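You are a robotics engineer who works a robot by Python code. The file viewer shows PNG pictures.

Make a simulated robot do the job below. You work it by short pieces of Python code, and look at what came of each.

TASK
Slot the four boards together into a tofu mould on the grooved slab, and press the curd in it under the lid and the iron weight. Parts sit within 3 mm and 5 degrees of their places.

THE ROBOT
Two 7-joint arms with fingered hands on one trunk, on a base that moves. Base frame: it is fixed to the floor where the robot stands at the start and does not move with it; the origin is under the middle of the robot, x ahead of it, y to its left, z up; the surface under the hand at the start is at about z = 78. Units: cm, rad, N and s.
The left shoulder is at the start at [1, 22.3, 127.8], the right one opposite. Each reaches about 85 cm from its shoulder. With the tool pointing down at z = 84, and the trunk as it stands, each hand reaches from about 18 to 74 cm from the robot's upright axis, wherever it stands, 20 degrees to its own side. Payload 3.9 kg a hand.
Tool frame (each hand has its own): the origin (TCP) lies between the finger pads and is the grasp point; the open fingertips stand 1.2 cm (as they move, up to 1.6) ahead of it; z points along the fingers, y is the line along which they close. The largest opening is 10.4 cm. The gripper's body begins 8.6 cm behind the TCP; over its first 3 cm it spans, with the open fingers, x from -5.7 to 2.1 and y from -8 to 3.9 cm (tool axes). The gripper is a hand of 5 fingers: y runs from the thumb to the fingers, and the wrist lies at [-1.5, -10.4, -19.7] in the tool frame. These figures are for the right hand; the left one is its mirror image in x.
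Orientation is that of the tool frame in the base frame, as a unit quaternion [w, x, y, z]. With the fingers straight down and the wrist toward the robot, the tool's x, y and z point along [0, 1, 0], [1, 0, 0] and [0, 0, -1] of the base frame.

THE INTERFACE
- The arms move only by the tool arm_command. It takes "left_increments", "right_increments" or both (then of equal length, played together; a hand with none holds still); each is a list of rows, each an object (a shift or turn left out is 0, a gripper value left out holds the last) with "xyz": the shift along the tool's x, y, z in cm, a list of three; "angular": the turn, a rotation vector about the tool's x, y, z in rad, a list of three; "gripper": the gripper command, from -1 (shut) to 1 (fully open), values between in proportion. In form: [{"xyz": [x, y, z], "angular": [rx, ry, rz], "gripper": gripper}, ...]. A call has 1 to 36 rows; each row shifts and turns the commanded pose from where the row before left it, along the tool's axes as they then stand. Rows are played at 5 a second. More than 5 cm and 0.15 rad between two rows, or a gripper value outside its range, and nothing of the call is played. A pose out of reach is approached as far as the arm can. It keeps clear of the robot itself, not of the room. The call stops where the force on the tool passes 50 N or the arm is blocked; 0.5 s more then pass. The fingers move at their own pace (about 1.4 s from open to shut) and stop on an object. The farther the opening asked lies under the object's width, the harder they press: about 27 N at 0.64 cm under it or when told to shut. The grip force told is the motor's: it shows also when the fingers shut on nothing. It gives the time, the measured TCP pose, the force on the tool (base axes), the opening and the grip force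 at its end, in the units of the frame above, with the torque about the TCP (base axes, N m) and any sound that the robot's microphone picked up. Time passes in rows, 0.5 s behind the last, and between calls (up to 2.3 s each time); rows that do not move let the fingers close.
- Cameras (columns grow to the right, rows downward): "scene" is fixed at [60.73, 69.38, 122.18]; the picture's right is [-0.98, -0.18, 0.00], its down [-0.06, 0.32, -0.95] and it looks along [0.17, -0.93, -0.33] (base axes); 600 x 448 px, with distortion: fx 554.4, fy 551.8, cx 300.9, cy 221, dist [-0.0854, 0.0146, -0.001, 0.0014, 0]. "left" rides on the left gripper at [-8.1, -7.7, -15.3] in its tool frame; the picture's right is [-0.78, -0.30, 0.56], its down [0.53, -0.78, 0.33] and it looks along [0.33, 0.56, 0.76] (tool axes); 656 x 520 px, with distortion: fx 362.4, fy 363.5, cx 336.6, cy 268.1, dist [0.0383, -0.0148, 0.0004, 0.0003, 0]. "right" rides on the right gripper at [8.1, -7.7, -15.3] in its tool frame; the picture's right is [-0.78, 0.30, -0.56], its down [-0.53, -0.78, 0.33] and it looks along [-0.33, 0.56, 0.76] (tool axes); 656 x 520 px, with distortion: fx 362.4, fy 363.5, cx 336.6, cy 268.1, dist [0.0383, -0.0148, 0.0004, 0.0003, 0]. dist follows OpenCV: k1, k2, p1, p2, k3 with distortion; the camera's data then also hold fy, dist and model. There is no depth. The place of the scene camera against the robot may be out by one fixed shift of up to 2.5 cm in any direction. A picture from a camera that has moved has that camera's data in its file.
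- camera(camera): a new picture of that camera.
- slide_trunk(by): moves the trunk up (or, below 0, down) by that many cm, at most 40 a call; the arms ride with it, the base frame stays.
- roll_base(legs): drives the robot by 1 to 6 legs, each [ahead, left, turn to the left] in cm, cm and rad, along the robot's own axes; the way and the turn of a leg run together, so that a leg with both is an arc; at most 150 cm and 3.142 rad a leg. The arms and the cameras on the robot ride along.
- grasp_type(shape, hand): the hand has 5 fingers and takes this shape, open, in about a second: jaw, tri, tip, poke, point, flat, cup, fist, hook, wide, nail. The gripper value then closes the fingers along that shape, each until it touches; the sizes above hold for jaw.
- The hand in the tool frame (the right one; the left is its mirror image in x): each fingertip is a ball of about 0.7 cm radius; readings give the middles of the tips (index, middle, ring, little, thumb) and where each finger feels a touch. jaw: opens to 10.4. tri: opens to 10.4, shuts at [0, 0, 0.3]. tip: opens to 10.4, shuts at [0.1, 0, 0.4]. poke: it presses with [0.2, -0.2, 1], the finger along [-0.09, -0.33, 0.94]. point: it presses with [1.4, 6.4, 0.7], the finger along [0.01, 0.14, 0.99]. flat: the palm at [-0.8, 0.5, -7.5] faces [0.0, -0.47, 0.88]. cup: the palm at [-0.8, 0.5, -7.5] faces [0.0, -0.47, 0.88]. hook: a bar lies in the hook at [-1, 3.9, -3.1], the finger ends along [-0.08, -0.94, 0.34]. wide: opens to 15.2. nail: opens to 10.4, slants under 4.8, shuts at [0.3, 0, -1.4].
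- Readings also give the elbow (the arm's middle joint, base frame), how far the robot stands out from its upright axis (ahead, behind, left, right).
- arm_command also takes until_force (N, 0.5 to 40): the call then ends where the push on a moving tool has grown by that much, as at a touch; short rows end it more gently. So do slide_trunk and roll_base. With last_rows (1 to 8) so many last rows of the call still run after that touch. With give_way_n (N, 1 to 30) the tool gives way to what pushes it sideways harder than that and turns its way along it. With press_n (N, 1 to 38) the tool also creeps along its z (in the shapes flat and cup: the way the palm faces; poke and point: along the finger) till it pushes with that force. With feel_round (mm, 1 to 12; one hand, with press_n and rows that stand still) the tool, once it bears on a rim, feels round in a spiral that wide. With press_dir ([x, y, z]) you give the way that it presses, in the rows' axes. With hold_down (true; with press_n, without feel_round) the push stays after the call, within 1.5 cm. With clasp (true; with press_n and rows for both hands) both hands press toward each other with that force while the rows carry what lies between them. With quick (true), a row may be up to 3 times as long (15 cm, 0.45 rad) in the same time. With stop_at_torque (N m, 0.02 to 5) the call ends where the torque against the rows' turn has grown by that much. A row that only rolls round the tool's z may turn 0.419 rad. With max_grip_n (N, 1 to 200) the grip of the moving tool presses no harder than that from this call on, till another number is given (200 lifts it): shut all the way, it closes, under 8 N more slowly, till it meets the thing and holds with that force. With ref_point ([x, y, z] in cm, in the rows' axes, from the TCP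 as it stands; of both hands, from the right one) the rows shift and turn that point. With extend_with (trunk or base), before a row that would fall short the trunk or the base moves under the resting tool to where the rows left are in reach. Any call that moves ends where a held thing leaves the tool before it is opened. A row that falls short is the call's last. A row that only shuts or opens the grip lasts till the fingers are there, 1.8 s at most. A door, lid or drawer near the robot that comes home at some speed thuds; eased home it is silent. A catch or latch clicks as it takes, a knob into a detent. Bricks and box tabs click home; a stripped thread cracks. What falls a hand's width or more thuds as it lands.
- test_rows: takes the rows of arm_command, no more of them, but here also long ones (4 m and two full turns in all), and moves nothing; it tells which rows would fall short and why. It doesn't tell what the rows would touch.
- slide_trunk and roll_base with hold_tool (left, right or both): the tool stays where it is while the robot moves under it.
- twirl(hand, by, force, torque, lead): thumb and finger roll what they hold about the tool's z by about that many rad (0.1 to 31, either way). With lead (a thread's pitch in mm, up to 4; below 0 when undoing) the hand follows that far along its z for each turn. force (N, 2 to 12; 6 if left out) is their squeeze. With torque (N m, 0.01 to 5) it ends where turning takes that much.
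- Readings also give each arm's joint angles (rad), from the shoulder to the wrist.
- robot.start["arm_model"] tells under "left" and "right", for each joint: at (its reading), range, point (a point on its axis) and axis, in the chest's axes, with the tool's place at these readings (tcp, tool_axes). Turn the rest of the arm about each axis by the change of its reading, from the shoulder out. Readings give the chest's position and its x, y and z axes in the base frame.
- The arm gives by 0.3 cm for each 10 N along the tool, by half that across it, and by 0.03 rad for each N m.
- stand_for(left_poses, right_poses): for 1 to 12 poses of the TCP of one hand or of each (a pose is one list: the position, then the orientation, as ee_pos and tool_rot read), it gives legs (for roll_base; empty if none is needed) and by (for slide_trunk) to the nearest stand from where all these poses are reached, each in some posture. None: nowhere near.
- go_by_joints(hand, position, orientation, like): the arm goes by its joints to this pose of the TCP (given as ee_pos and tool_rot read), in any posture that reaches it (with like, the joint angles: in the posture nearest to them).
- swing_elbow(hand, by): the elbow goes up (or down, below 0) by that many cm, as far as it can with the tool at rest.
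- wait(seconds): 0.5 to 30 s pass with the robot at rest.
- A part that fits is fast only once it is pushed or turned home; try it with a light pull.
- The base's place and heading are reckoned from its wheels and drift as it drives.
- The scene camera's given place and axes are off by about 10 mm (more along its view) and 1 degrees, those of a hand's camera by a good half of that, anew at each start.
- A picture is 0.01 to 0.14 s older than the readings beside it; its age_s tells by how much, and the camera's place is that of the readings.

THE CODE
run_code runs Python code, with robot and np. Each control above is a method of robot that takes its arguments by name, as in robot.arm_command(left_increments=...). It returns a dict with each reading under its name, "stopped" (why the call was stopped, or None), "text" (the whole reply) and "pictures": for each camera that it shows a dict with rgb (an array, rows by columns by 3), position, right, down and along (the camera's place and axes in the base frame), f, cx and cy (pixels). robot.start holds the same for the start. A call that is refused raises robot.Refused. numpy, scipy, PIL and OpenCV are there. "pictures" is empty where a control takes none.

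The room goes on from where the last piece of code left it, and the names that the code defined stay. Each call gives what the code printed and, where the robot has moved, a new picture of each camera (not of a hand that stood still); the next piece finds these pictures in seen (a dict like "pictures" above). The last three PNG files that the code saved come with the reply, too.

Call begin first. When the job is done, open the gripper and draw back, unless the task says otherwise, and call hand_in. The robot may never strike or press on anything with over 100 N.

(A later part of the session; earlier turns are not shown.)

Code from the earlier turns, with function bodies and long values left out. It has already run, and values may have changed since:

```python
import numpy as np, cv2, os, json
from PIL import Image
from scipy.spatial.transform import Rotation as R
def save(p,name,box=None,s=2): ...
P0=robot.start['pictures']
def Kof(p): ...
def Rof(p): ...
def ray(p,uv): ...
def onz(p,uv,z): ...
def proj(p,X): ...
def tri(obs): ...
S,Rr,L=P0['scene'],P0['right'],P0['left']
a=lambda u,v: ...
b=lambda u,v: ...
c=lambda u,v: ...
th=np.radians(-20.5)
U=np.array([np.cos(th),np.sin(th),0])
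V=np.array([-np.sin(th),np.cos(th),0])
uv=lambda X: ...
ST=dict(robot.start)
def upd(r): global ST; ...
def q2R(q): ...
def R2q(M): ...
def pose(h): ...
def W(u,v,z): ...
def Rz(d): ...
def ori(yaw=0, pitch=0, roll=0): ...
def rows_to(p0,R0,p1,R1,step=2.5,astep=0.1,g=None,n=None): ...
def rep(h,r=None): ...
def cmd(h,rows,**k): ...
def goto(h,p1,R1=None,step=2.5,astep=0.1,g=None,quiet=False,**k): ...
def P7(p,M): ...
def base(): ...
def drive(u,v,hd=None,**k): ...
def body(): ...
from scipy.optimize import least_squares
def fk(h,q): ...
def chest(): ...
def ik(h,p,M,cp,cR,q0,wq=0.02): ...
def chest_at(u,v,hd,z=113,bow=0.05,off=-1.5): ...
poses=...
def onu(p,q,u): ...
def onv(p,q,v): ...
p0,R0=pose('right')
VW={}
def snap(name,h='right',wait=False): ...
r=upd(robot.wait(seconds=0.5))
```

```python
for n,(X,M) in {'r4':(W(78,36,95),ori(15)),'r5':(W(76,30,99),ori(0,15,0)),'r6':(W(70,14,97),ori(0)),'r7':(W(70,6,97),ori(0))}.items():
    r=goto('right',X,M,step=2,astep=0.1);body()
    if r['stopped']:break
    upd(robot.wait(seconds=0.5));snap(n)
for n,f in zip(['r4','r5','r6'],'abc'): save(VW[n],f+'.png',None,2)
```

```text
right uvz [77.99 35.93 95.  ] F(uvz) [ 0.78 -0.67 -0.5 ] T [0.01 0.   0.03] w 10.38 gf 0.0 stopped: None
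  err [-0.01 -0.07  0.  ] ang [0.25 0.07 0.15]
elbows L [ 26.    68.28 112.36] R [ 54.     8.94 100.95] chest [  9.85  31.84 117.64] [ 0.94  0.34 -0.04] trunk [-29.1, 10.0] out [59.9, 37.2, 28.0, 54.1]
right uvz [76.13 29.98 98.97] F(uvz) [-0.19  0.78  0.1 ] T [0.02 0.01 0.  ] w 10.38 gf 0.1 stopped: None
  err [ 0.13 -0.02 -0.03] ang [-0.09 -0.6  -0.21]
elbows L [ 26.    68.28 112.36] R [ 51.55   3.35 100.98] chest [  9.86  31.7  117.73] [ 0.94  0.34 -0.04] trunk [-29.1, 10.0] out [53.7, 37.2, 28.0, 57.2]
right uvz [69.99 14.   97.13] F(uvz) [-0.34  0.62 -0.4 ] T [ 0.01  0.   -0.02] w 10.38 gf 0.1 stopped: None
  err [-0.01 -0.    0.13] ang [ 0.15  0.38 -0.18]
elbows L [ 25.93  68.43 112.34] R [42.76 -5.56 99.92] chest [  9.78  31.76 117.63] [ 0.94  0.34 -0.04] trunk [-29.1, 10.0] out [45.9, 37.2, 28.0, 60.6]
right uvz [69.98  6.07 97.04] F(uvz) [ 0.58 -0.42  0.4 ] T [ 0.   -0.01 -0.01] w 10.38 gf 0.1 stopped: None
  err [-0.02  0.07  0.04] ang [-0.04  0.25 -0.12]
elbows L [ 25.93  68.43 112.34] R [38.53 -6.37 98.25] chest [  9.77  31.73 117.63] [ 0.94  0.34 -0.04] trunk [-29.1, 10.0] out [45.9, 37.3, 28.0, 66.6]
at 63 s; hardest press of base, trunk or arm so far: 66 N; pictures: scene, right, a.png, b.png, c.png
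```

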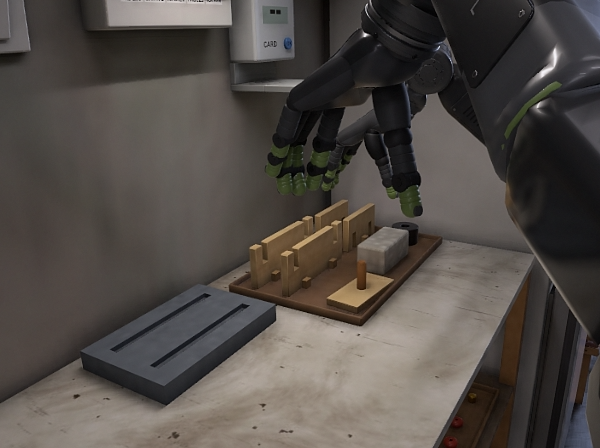

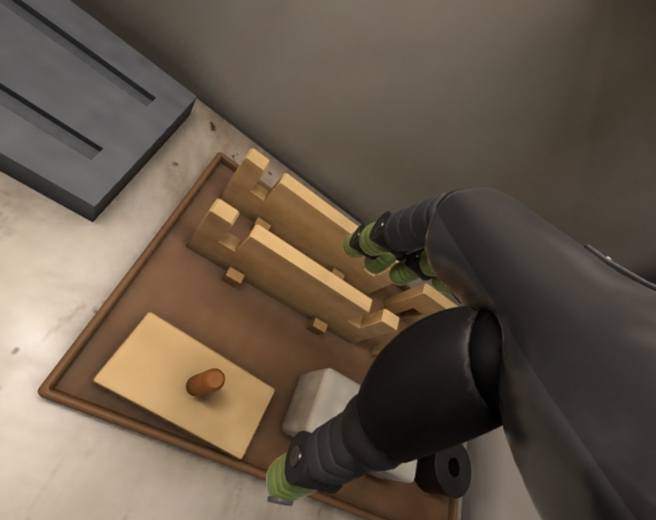

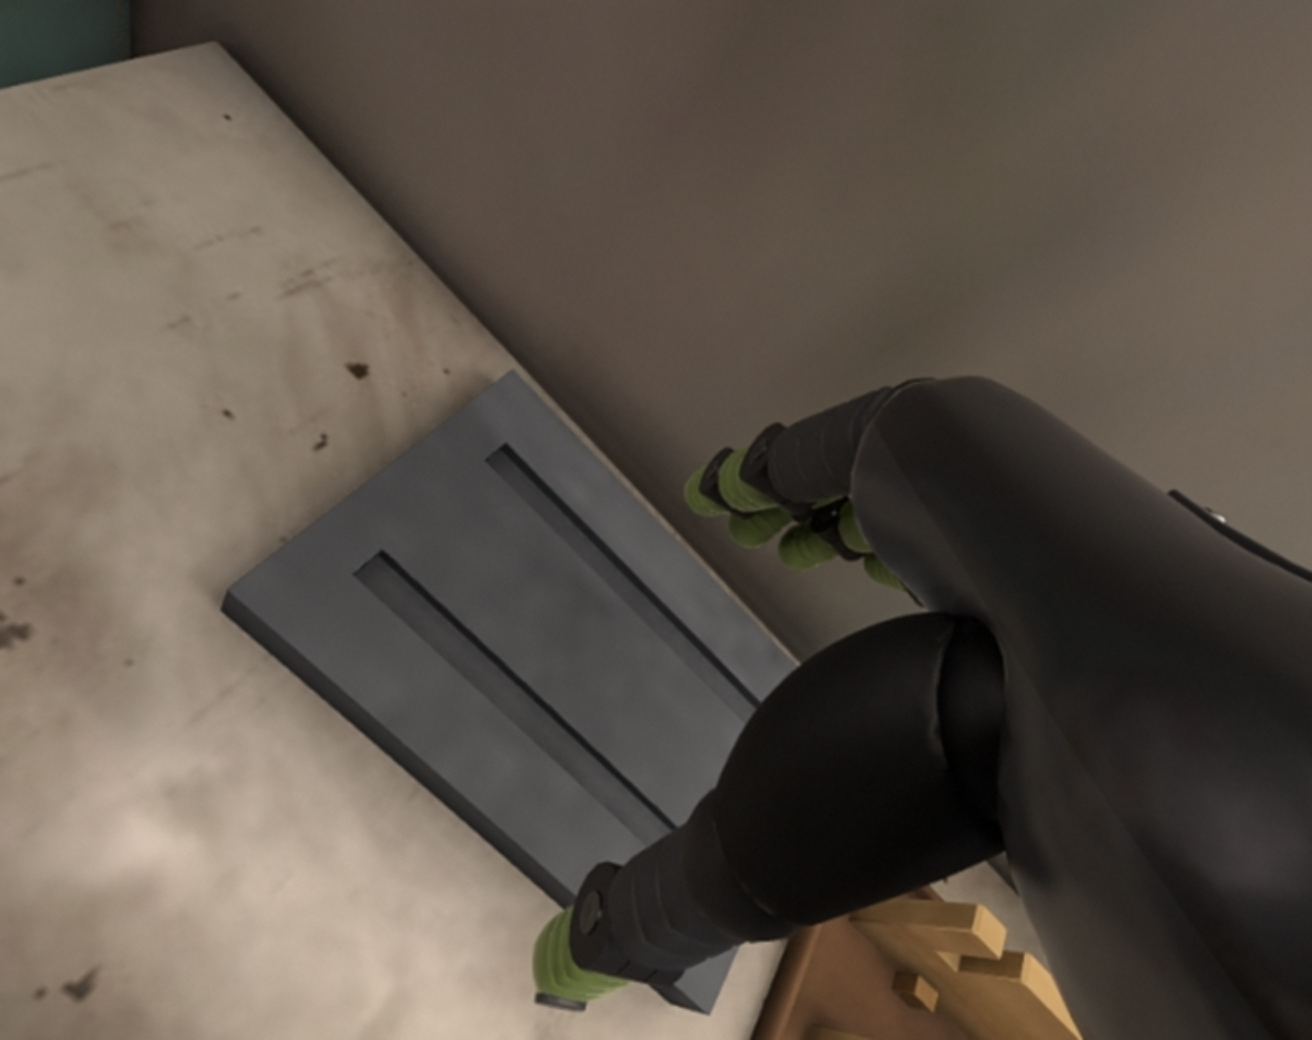

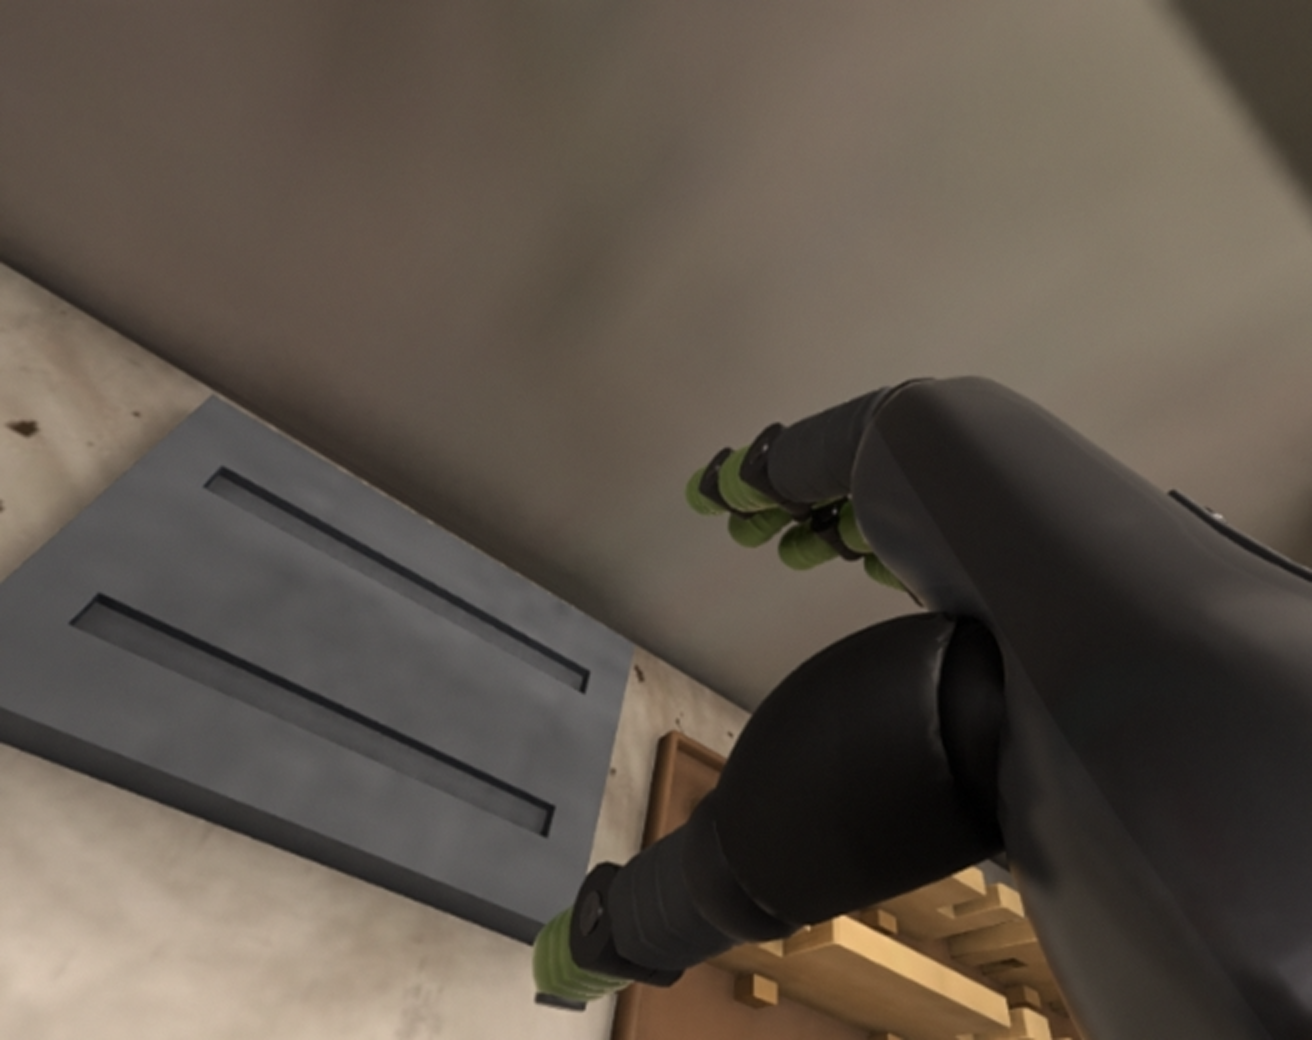

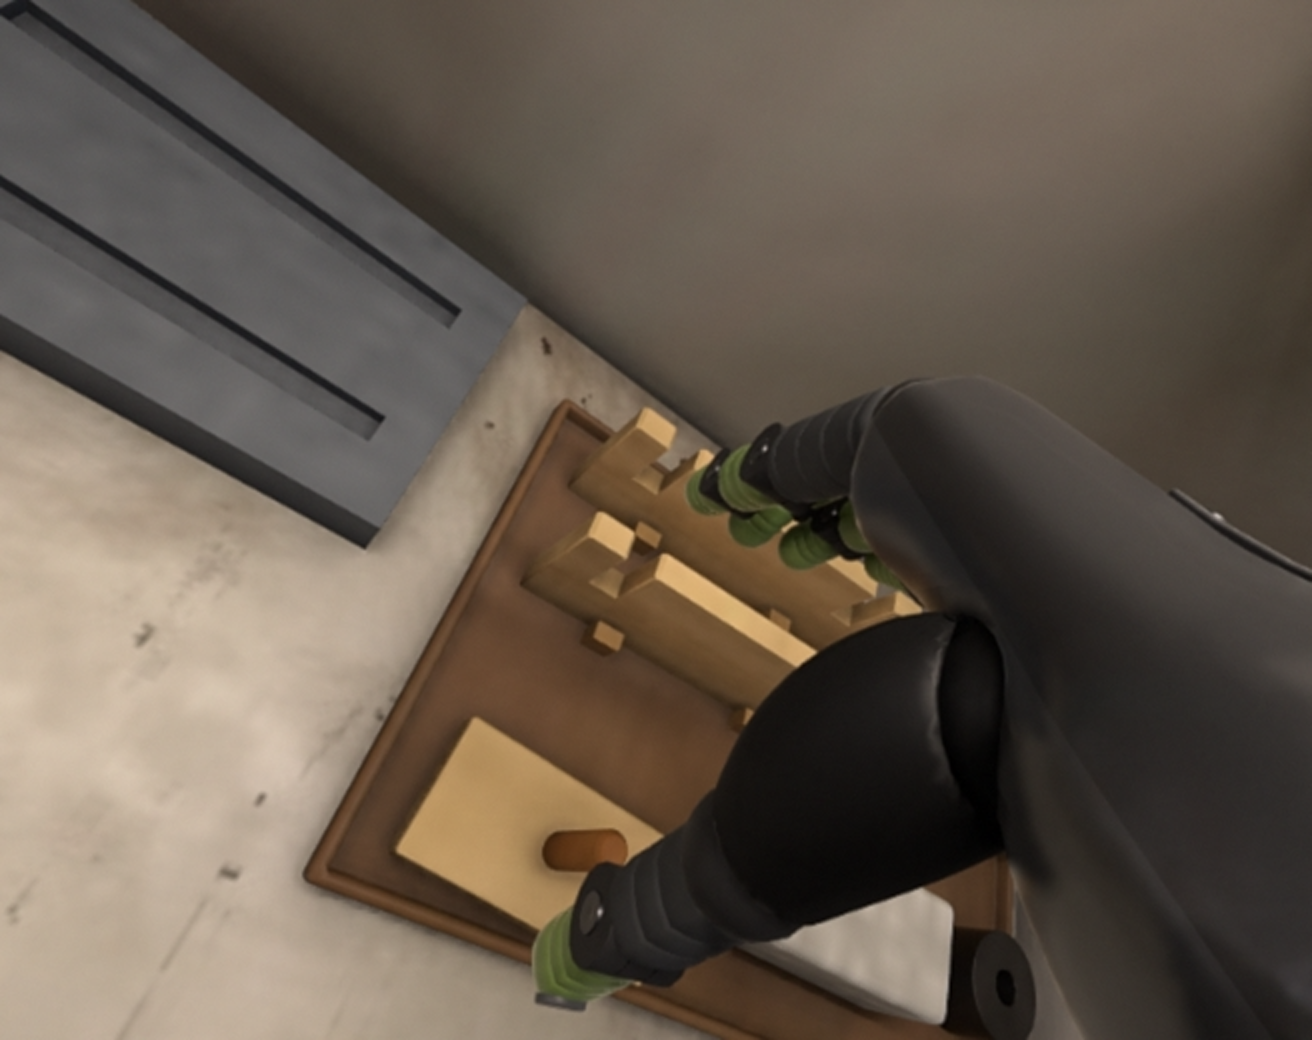

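```python
print('right end',uv(onz(VW['r7'],(461,510),78.5)))
for n,(X,M) in {'r8':(W(72,-2,95),ori(0)),'r9':(W(72,-10,95),ori(0)),'r10':(W(66,-14,95),ori(-5))}.items():
    r=goto('right',X,M,step=1.5,astep=0.1);body()
    if r['stopped'] or uv(np.array(ST['right_elbow']))[1]<-15:break
    upd(robot.wait(seconds=0.5));snap(n)
for n,f in zip(['r8','r9','r10'],'abc'): save(VW[n],f+'.png',None,2)
```

```text
right end [ 68.43 -26.6   78.5 ]
right uvz [71.98 -2.22 94.96] F(uvz) [-0.47 -0.18  0.5 ] T [0.04 0.01 0.02] w 10.38 gf 0.1 stopped: None
  err [-0.02 -0.22 -0.04] ang [ 0.2  -0.28  0.39]
elbows L [ 25.93  68.43 112.34] R [36.49 -6.87 97.79] chest [  9.7   31.56 117.86] [ 0.94  0.34 -0.04] trunk [-29.1, 10.0] out [45.8, 37.3, 27.9, 74.2]
right uvz [71.89 -9.88 95.06] F(uvz) [ 0.43 -0.59  0.5 ] T [-0.02  0.    0.  ] w 10.38 gf 0.0 stopped: None
  err [-0.11  0.12  0.06] ang [ 0.17 -0.44 -0.02]
elbows L [ 25.93  68.43 112.34] R [36.19 -7.75 98.47] chest [  9.69  31.53 117.86] [ 0.94  0.34 -0.04] trunk [-29.1, 10.0] out [45.8, 37.3, 27.9, 80.2]
right uvz [ 66.03 -13.98  95.12] F(uvz) [ 0.04 -0.09 -0.9 ] T [0. 0. 0.] w 10.38 gf 0.1 stopped: None
  err [0.03 0.02 0.12] ang [-0.12  0.19 -0.23]
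elbows L [ 25.93  68.43 112.34] R [32.   -7.54 97.19] chest [  9.67  31.54 117.86] [ 0.94  0.34 -0.04] trunk [-29.1, 10.0] out [45.8, 37.3, 28.0, 79.6]
at 70 s; hardest press of base, trunk or arm so far: 66 N; pictures: scene, right, a.png, b.png, c.png
```

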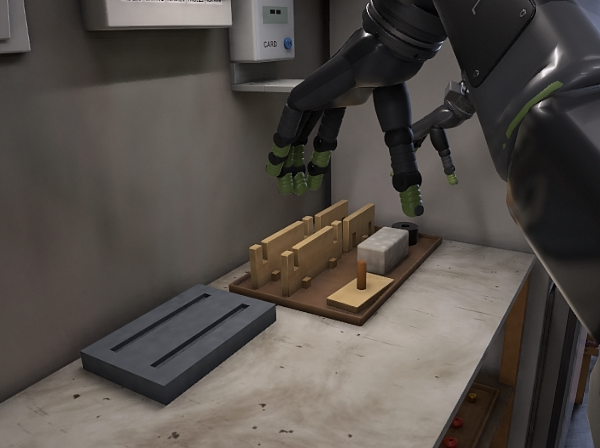

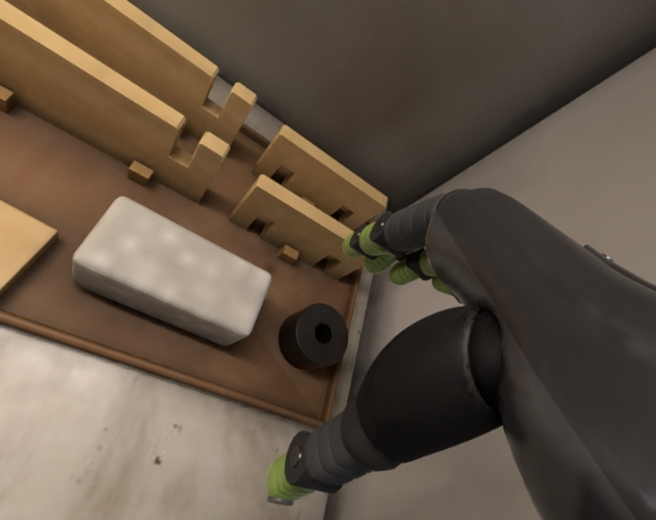

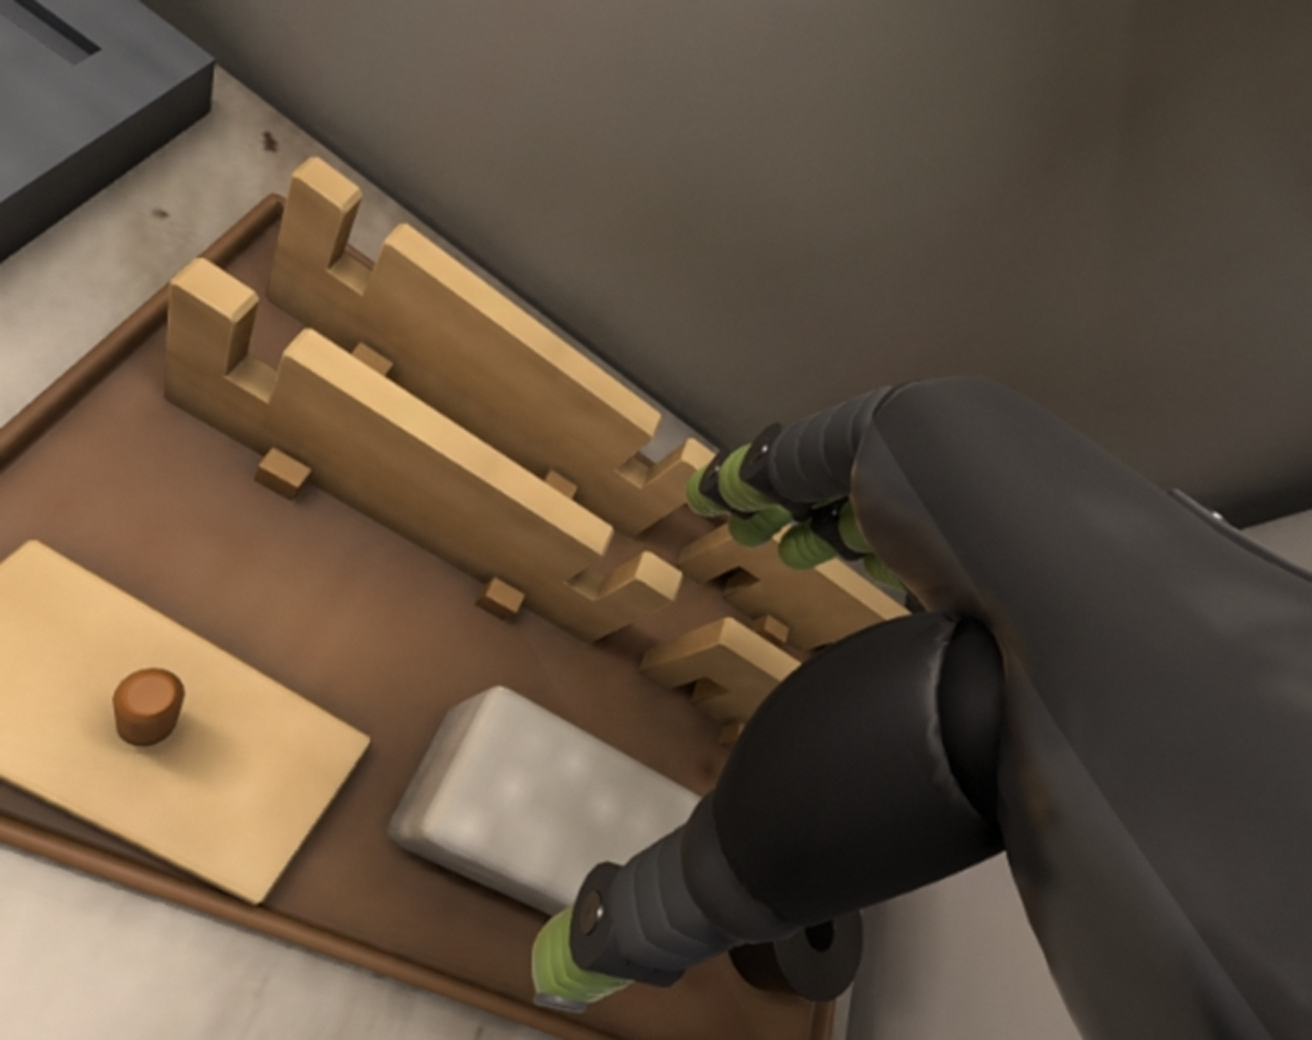

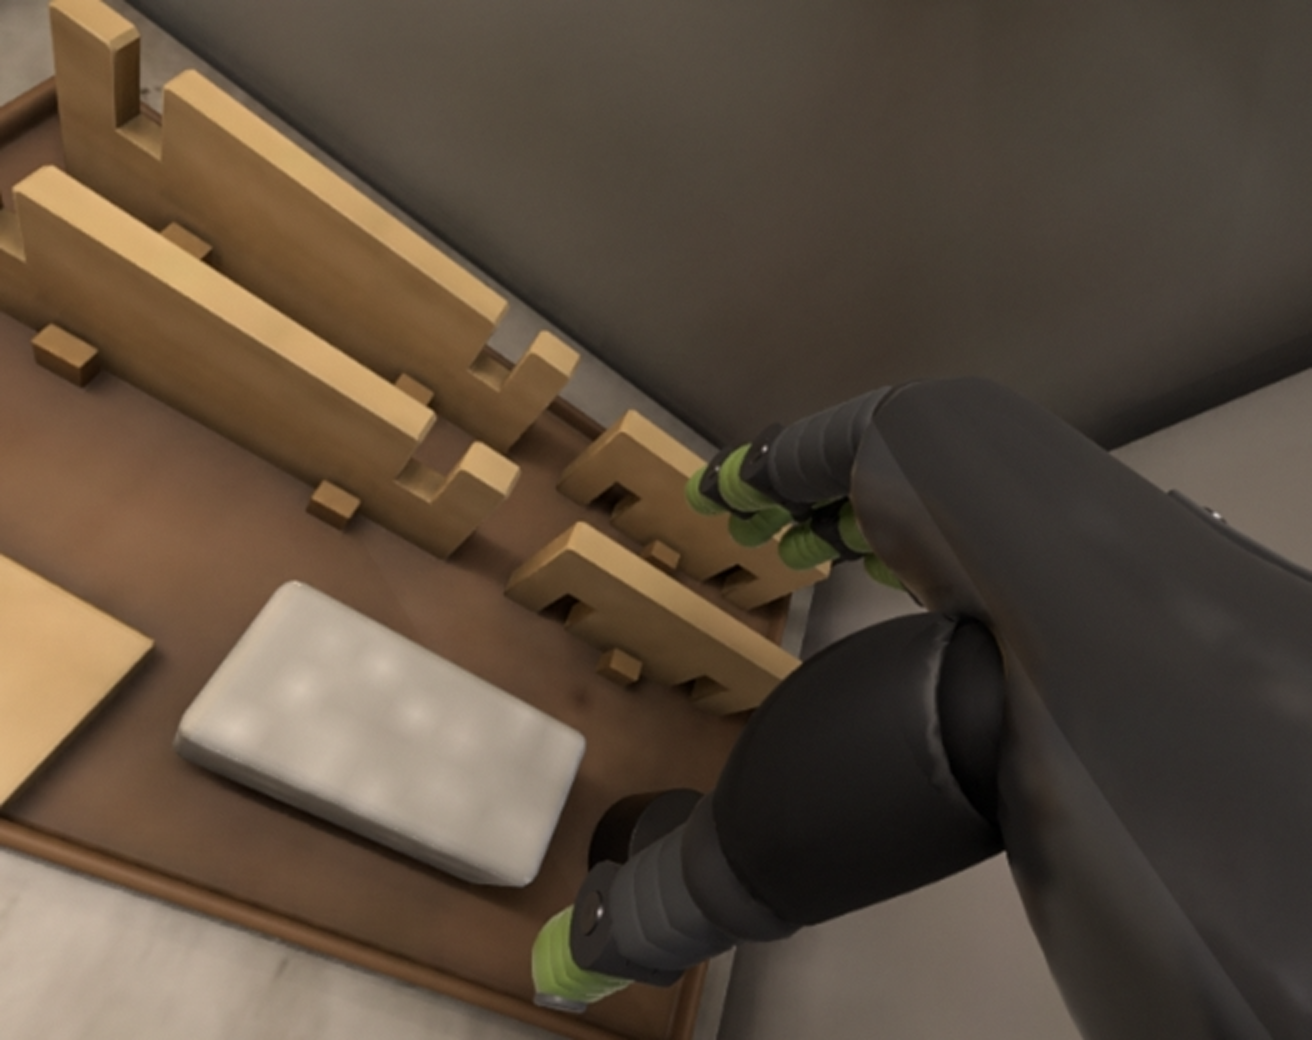

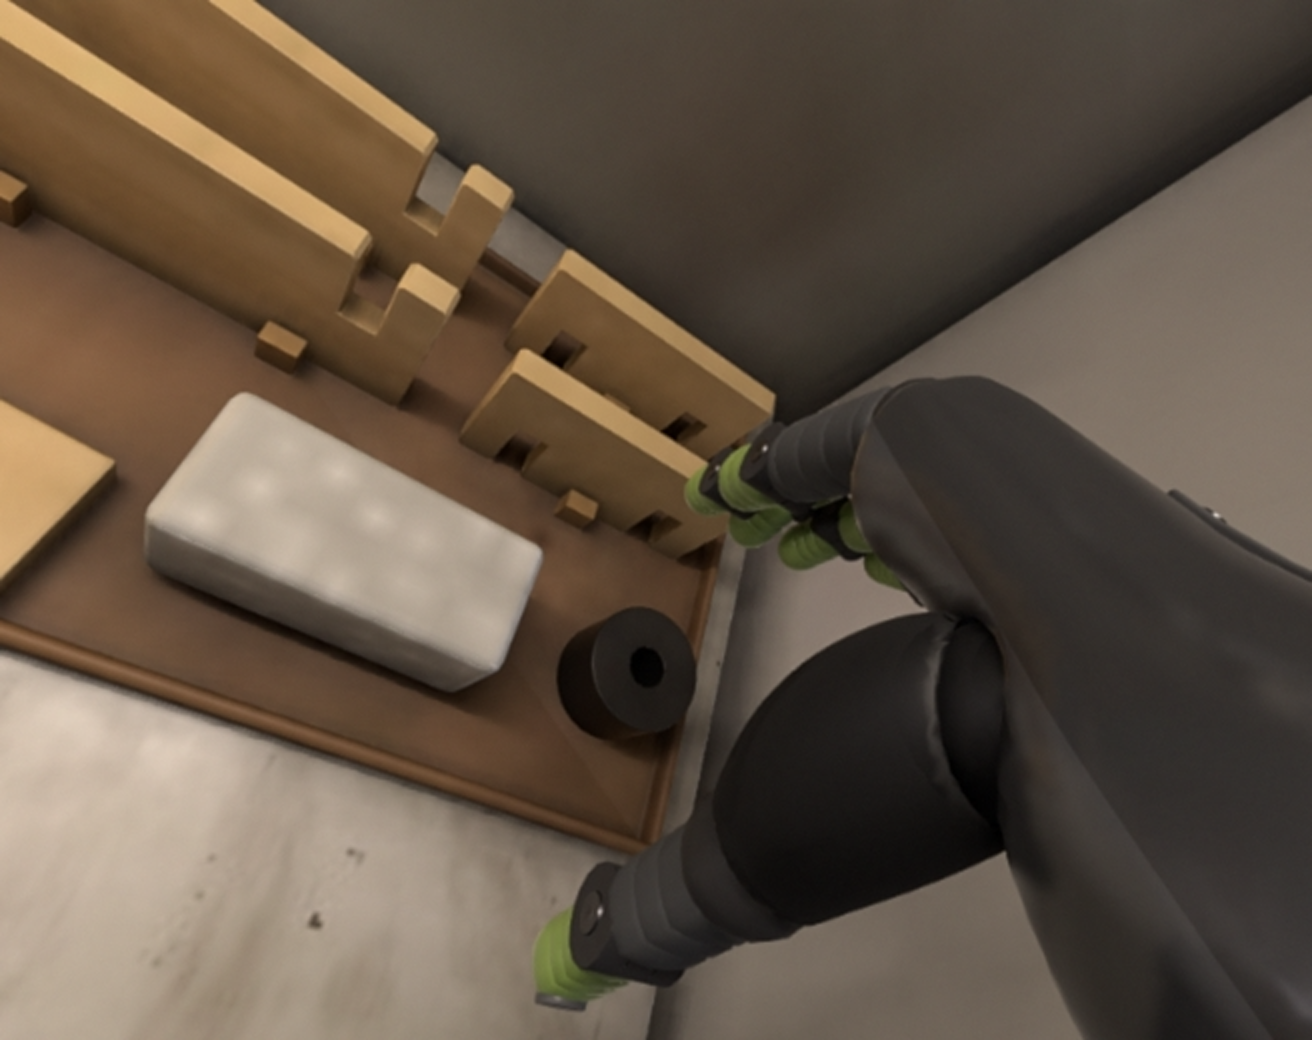

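```python
VW['s0']=dict(P0['scene']);VW['s0']['cam']='scene'
h2=lambda x,y:((x+.5)/2-.5,(y+.5)/2-.5)
OB={
'r1':dict(FL=(92,97),FR=(618,461),NR=(485,761),NRb=(460,768),fNL=(66,208),fFL=(97,185),fFR=(555,485),fNR=(543,508),nFR=(484,626),nNR=(469,658),sp1=(631,496),sp2=(579,598)),
'r2':dict(NL=(225,205),FL=(578,240),FR=(752,703),NR=(416,856),NRb=(394,856),NLb=(219,254),nNL=(335,267),nFL=(374,267),nNR=(488,750),nFR=(524,735),fNL=(509,277),fFL=(537,278),fNR=(653,684),fFR=(678,672),sp2=(623,798),sp3=(452,191)),
'r3':dict(NL=(578,400),NR=(305,913),nNL=(614,469),nFL=(637,484),nNR=(433,874),nFR=(468,888),fNL=(728,546),fFL=(747,558)),
'r4':dict(NL=(228,590),FL=(513,370),NLb=(221,608),nNL=(353,573),nFL=(383,550),fNL=(485,461),fFL=(507,443),NR=(710,1013),sp3=(358,371)),
'r5':dict(FL=(214,394),FR=(634,645),fNL=(204,486),fFL=(223,466),fFR=(589,670),fNR=(585,694),nNL=(69,624),nFL=(101,593),nFR=(555,806),nNR=(548,838),sp3=(23,428),sp1=(639,674),sp2=(613,771)),
'r6':dict(FR=(527,301),NR=(380,529),NRb=(365,549),fFR=(462,309),fNR=(450,329),nFR=(385,418),nNR=(369,440),sp1=(546,346),sp2=(489,425),l1=(476,717),l2=(396,850)),
'r8':dict(FR=(215,61),fFR=(101,49),fNR=(76,64),sp1=(269,141),sp2=(160,213),l1=(35,540),l3=(370,739),l4=(260,903)),
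'r9':dict(l3=(155,641)),'r10':dict(l3=(116,463)),
}
OB={k:{n:h2(*q) for n,q in v.items()} for k,v in OB.items()}
OB['r7']=dict(FR=(196,97),NR=(96,207),NRb=(92,221),fFR=(155,98),fNR=(148,106),nFR=(102,148),nNR=(93,159),sp1=(212,126),sp2=(175,164),l1=(150,312),l2=(93,380),l3=(274,390),l4=(242,458))
OB['r0']=dict(NL=(32,130),FL=(166,79),FR=(307,230),NR=(227,313),nNL=(86,135),nFL=(99,131),nFR=(242,272),nNR=(235,279),fNL=(149,109),fFL=(158,105),fFR=(282,235),fNR=(276,240),sp3=(100,75))
def corr(p,x):
    # x: camera-frame shift (cm) and turn (rad)
    q=dict(p);Rc=Rof(p);u_,_,vt=np.linalg.svd(Rc);Rc=u_@vt
    q['position']=np.array(p['position'])+Rc@x[:3];Rn=Rc@R.from_rotvec(x[3:6]).as_matrix()
    q['right'],q['down'],q['along']=Rn.T;return q
def fproj(p,X):
    Xc=(np.atleast_2d(X)-p['position'])@Rof(p);x=Xc[:,0]/Xc[:,2];y=Xc[:,1]/Xc[:,2];k1,k2,p1,p2,k3=p['dist'];r2=x*x+y*y
    d=1+k1*r2+k2*r2*r2
    return np.c_[p['f']*(x*d+2*p1*x*y+p2*(r2+2*x*x))+p['cx'],p['fy']*(y*d+p1*(r2+2*y*y)+2*p2*x*y)+p['cy']]
def slabpts(s):
    u,v,z,yaw,A,B,H,gs,gw,gl=s;c0=W(u,v,z);M=Rz(np.degrees(th)+yaw);D={}
    for n,sa in(('N',-1),('F',1)):
        for m,sb in(('L',1),('R',-1)):
            D[n+m]=c0+M@[sa*A/2,sb*B/2,0];D[n+m+'b']=c0+M@[sa*A/2,sb*B/2,-H]
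            for g,sg in(('n',-1),('f',1)): D[g+n+m]=c0+M@[sg*gs/2+sa*gw/2,sb*gl/2,0]
    return D
free=['sp1','sp2','sp3','l1','l2','l3','l4'];views=list(OB)
f0=np.concatenate([tri([(VW[v],OB[v][n]) for v in views if n in OB[v]])[0] for n in free])
x0=np.r_[np.zeros(6),[84,34,81.3,0,15.5,24.5,2.8,7,1.5,20],f0,np.zeros(6*len(views))]
def res(x):
    D=slabpts(x[6:16]);D.update({n:x[16+3*i:19+3*i] for i,n in enumerate(free)});o=16+3*len(free);out=[x[:3]/0.6,x[3:6]/0.01]
    for i,v in enumerate(views):
        e=x[o+6*i:o+6*i+6];p=corr(corr(VW[v],x[:6]),e)
        out+= [((fproj(p,np.array([D[n] for n in OB[v]]))-np.array(list(OB[v].values())))/0.6).ravel(),e[:3]/0.08,e[3:]/0.003]
    return np.concatenate(out)
sol=least_squares(res,x0,loss='soft_l1');x=sol.x
cov=np.linalg.inv(sol.jac.T@sol.jac);sd=np.sqrt(np.diag(cov))
np.set_printoptions(precision=3)
print('handeye',x[:6],sd[:6]);print('slab',x[6:16],sd[6:16]);print('rms',np.sqrt(np.mean(sol.fun**2)))
for i,n in enumerate(free):print(n,uv(x[16+3*i:19+3*i]))
print(x[16+3*len(free):].reshape(-1,6))
HE={'right':x[:6].copy()};SL=x[6:16].copy();PE={v:x[16+3*len(free):].reshape(-1,6)[i] for i,v in enumerate(views)}
```

```text
handeye [ 0.334 -0.063  0.952 -0.001 -0.002 -0.002] [0.265 0.199 0.365 0.003 0.003 0.003]
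slab [84.487 33.693 81.227  0.933 15.908 24.845  2.841  7.791  1.461 20.119] [0.118 0.111 0.483 0.186 0.076 0.105 0.085 0.041 0.022 0.085]
rms 0.8052426266261918
sp1 [93.35  19.073 78.367]
sp2 [86.36  19.412 78.315]
sp3 [87.745 50.818 78.359]
l1 [71.884 13.461 80.028]
l2 [66.005 13.98  80.001]
l3 [70.87   1.111 80.063]
l4 [65.042  1.585 80.473]
[[ 0.02   0.043  0.014 -0.002  0.001 -0.002]
 [ 0.039 -0.016  0.086  0.    -0.001 -0.001]
 [-0.033 -0.003 -0.     0.    -0.001  0.001]
 [-0.012  0.006 -0.021 -0.    -0.001  0.002]
 [-0.027 -0.012  0.016  0.     0.    -0.   ]
 [ 0.041 -0.013  0.011  0.     0.002  0.   ]
 [ 0.046 -0.008  0.004  0.002  0.002  0.   ]
 [-0.026 -0.026 -0.014  0.001 -0.001  0.001]
 [-0.001  0.015  0.001 -0.001 -0.    -0.   ]
 [-0.019  0.004 -0.041  0.001 -0.    -0.   ]
 [-0.014  0.013 -0.025 -0.001 -0.002 -0.002]]
at 70 s; hardest press of base, trunk or arm so far: 66 N; pictures: none, as the robot has not moved
```

```python
def cal(p):
    return corr(p,HE[p['cam']]) if p['cam'] in HE else p
def ring(p,X,r):
    d=X-p['position'];d/=np.linalg.norm(d);e1=np.cross(d,[0,0,1.]);e1/=np.linalg.norm(e1);e2=np.cross(d,e1)
    t=np.linspace(0,2*np.pi,40);return X+r*(np.outer(np.cos(t),e1)+np.outer(np.sin(t),e2))
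def over(p,polys,name,box=None,s=3,gain=1.0):
    im=np.clip(p['rgb']*gain,0,255).astype(np.uint8);box=box or (0,0,im.shape[1],im.shape[0])
    im=cv2.resize(np.ascontiguousarray(im[box[1]:box[3],box[0]:box[2]]),None,fx=s,fy=s,interpolation=cv2.INTER_CUBIC)
    for pl in polys:
        col=(255,0,0)
        if isinstance(pl,tuple): pl,col=pl
        q=(fproj(p,np.array(pl))-box[:2]+.5)*s-.5
        if np.abs(q).max()>1e4: continue
        cv2.polylines(im,[np.round(q*16).astype(np.int32)],False,col,1,cv2.LINE_AA,4)
    Image.fromarray(im).save(name)
p=VW['r2'];tips=[p['tp']+p['tR']@np.array(t) for t in ST['right_fingertips']]
print(ST['right_fingertips'])
pc=cal(p)
def viaother(p0,p1,pl): # draw as seen in p1 but on p0
    return [ (lambda o,d:o+20*d)(*ray(p0,q)) for q in fproj(p1,pl)]
polys=[(ring(pc,t,.7),(255,0,0)) for t in tips]+[(np.array(viaother(pc,p,ring(p,t,.7))),(0,255,255)) for t in tips]
over(pc,polys,'a.png',(320,190,470,310),7,1.5);over(pc,polys,'b.png',(240,410,380,520),7,1.5)
C=lambda v:corr(cal(VW[v]),PE.get(v,np.zeros(6)))
save(VW['r8'],'c.png',(60,60,370,340),4)
```

```text
[[0.63, 5.83, 0.27], [-1.12, 5.94, 0.39], [-2.85, 5.93, 0.01], [-4.3, 5.7, -1.93], [-0.04, -5.85, 0.18]]
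at 70 s; hardest press of base, trunk or arm so far: 66 N; pictures: a.png, b.png, c.png
```

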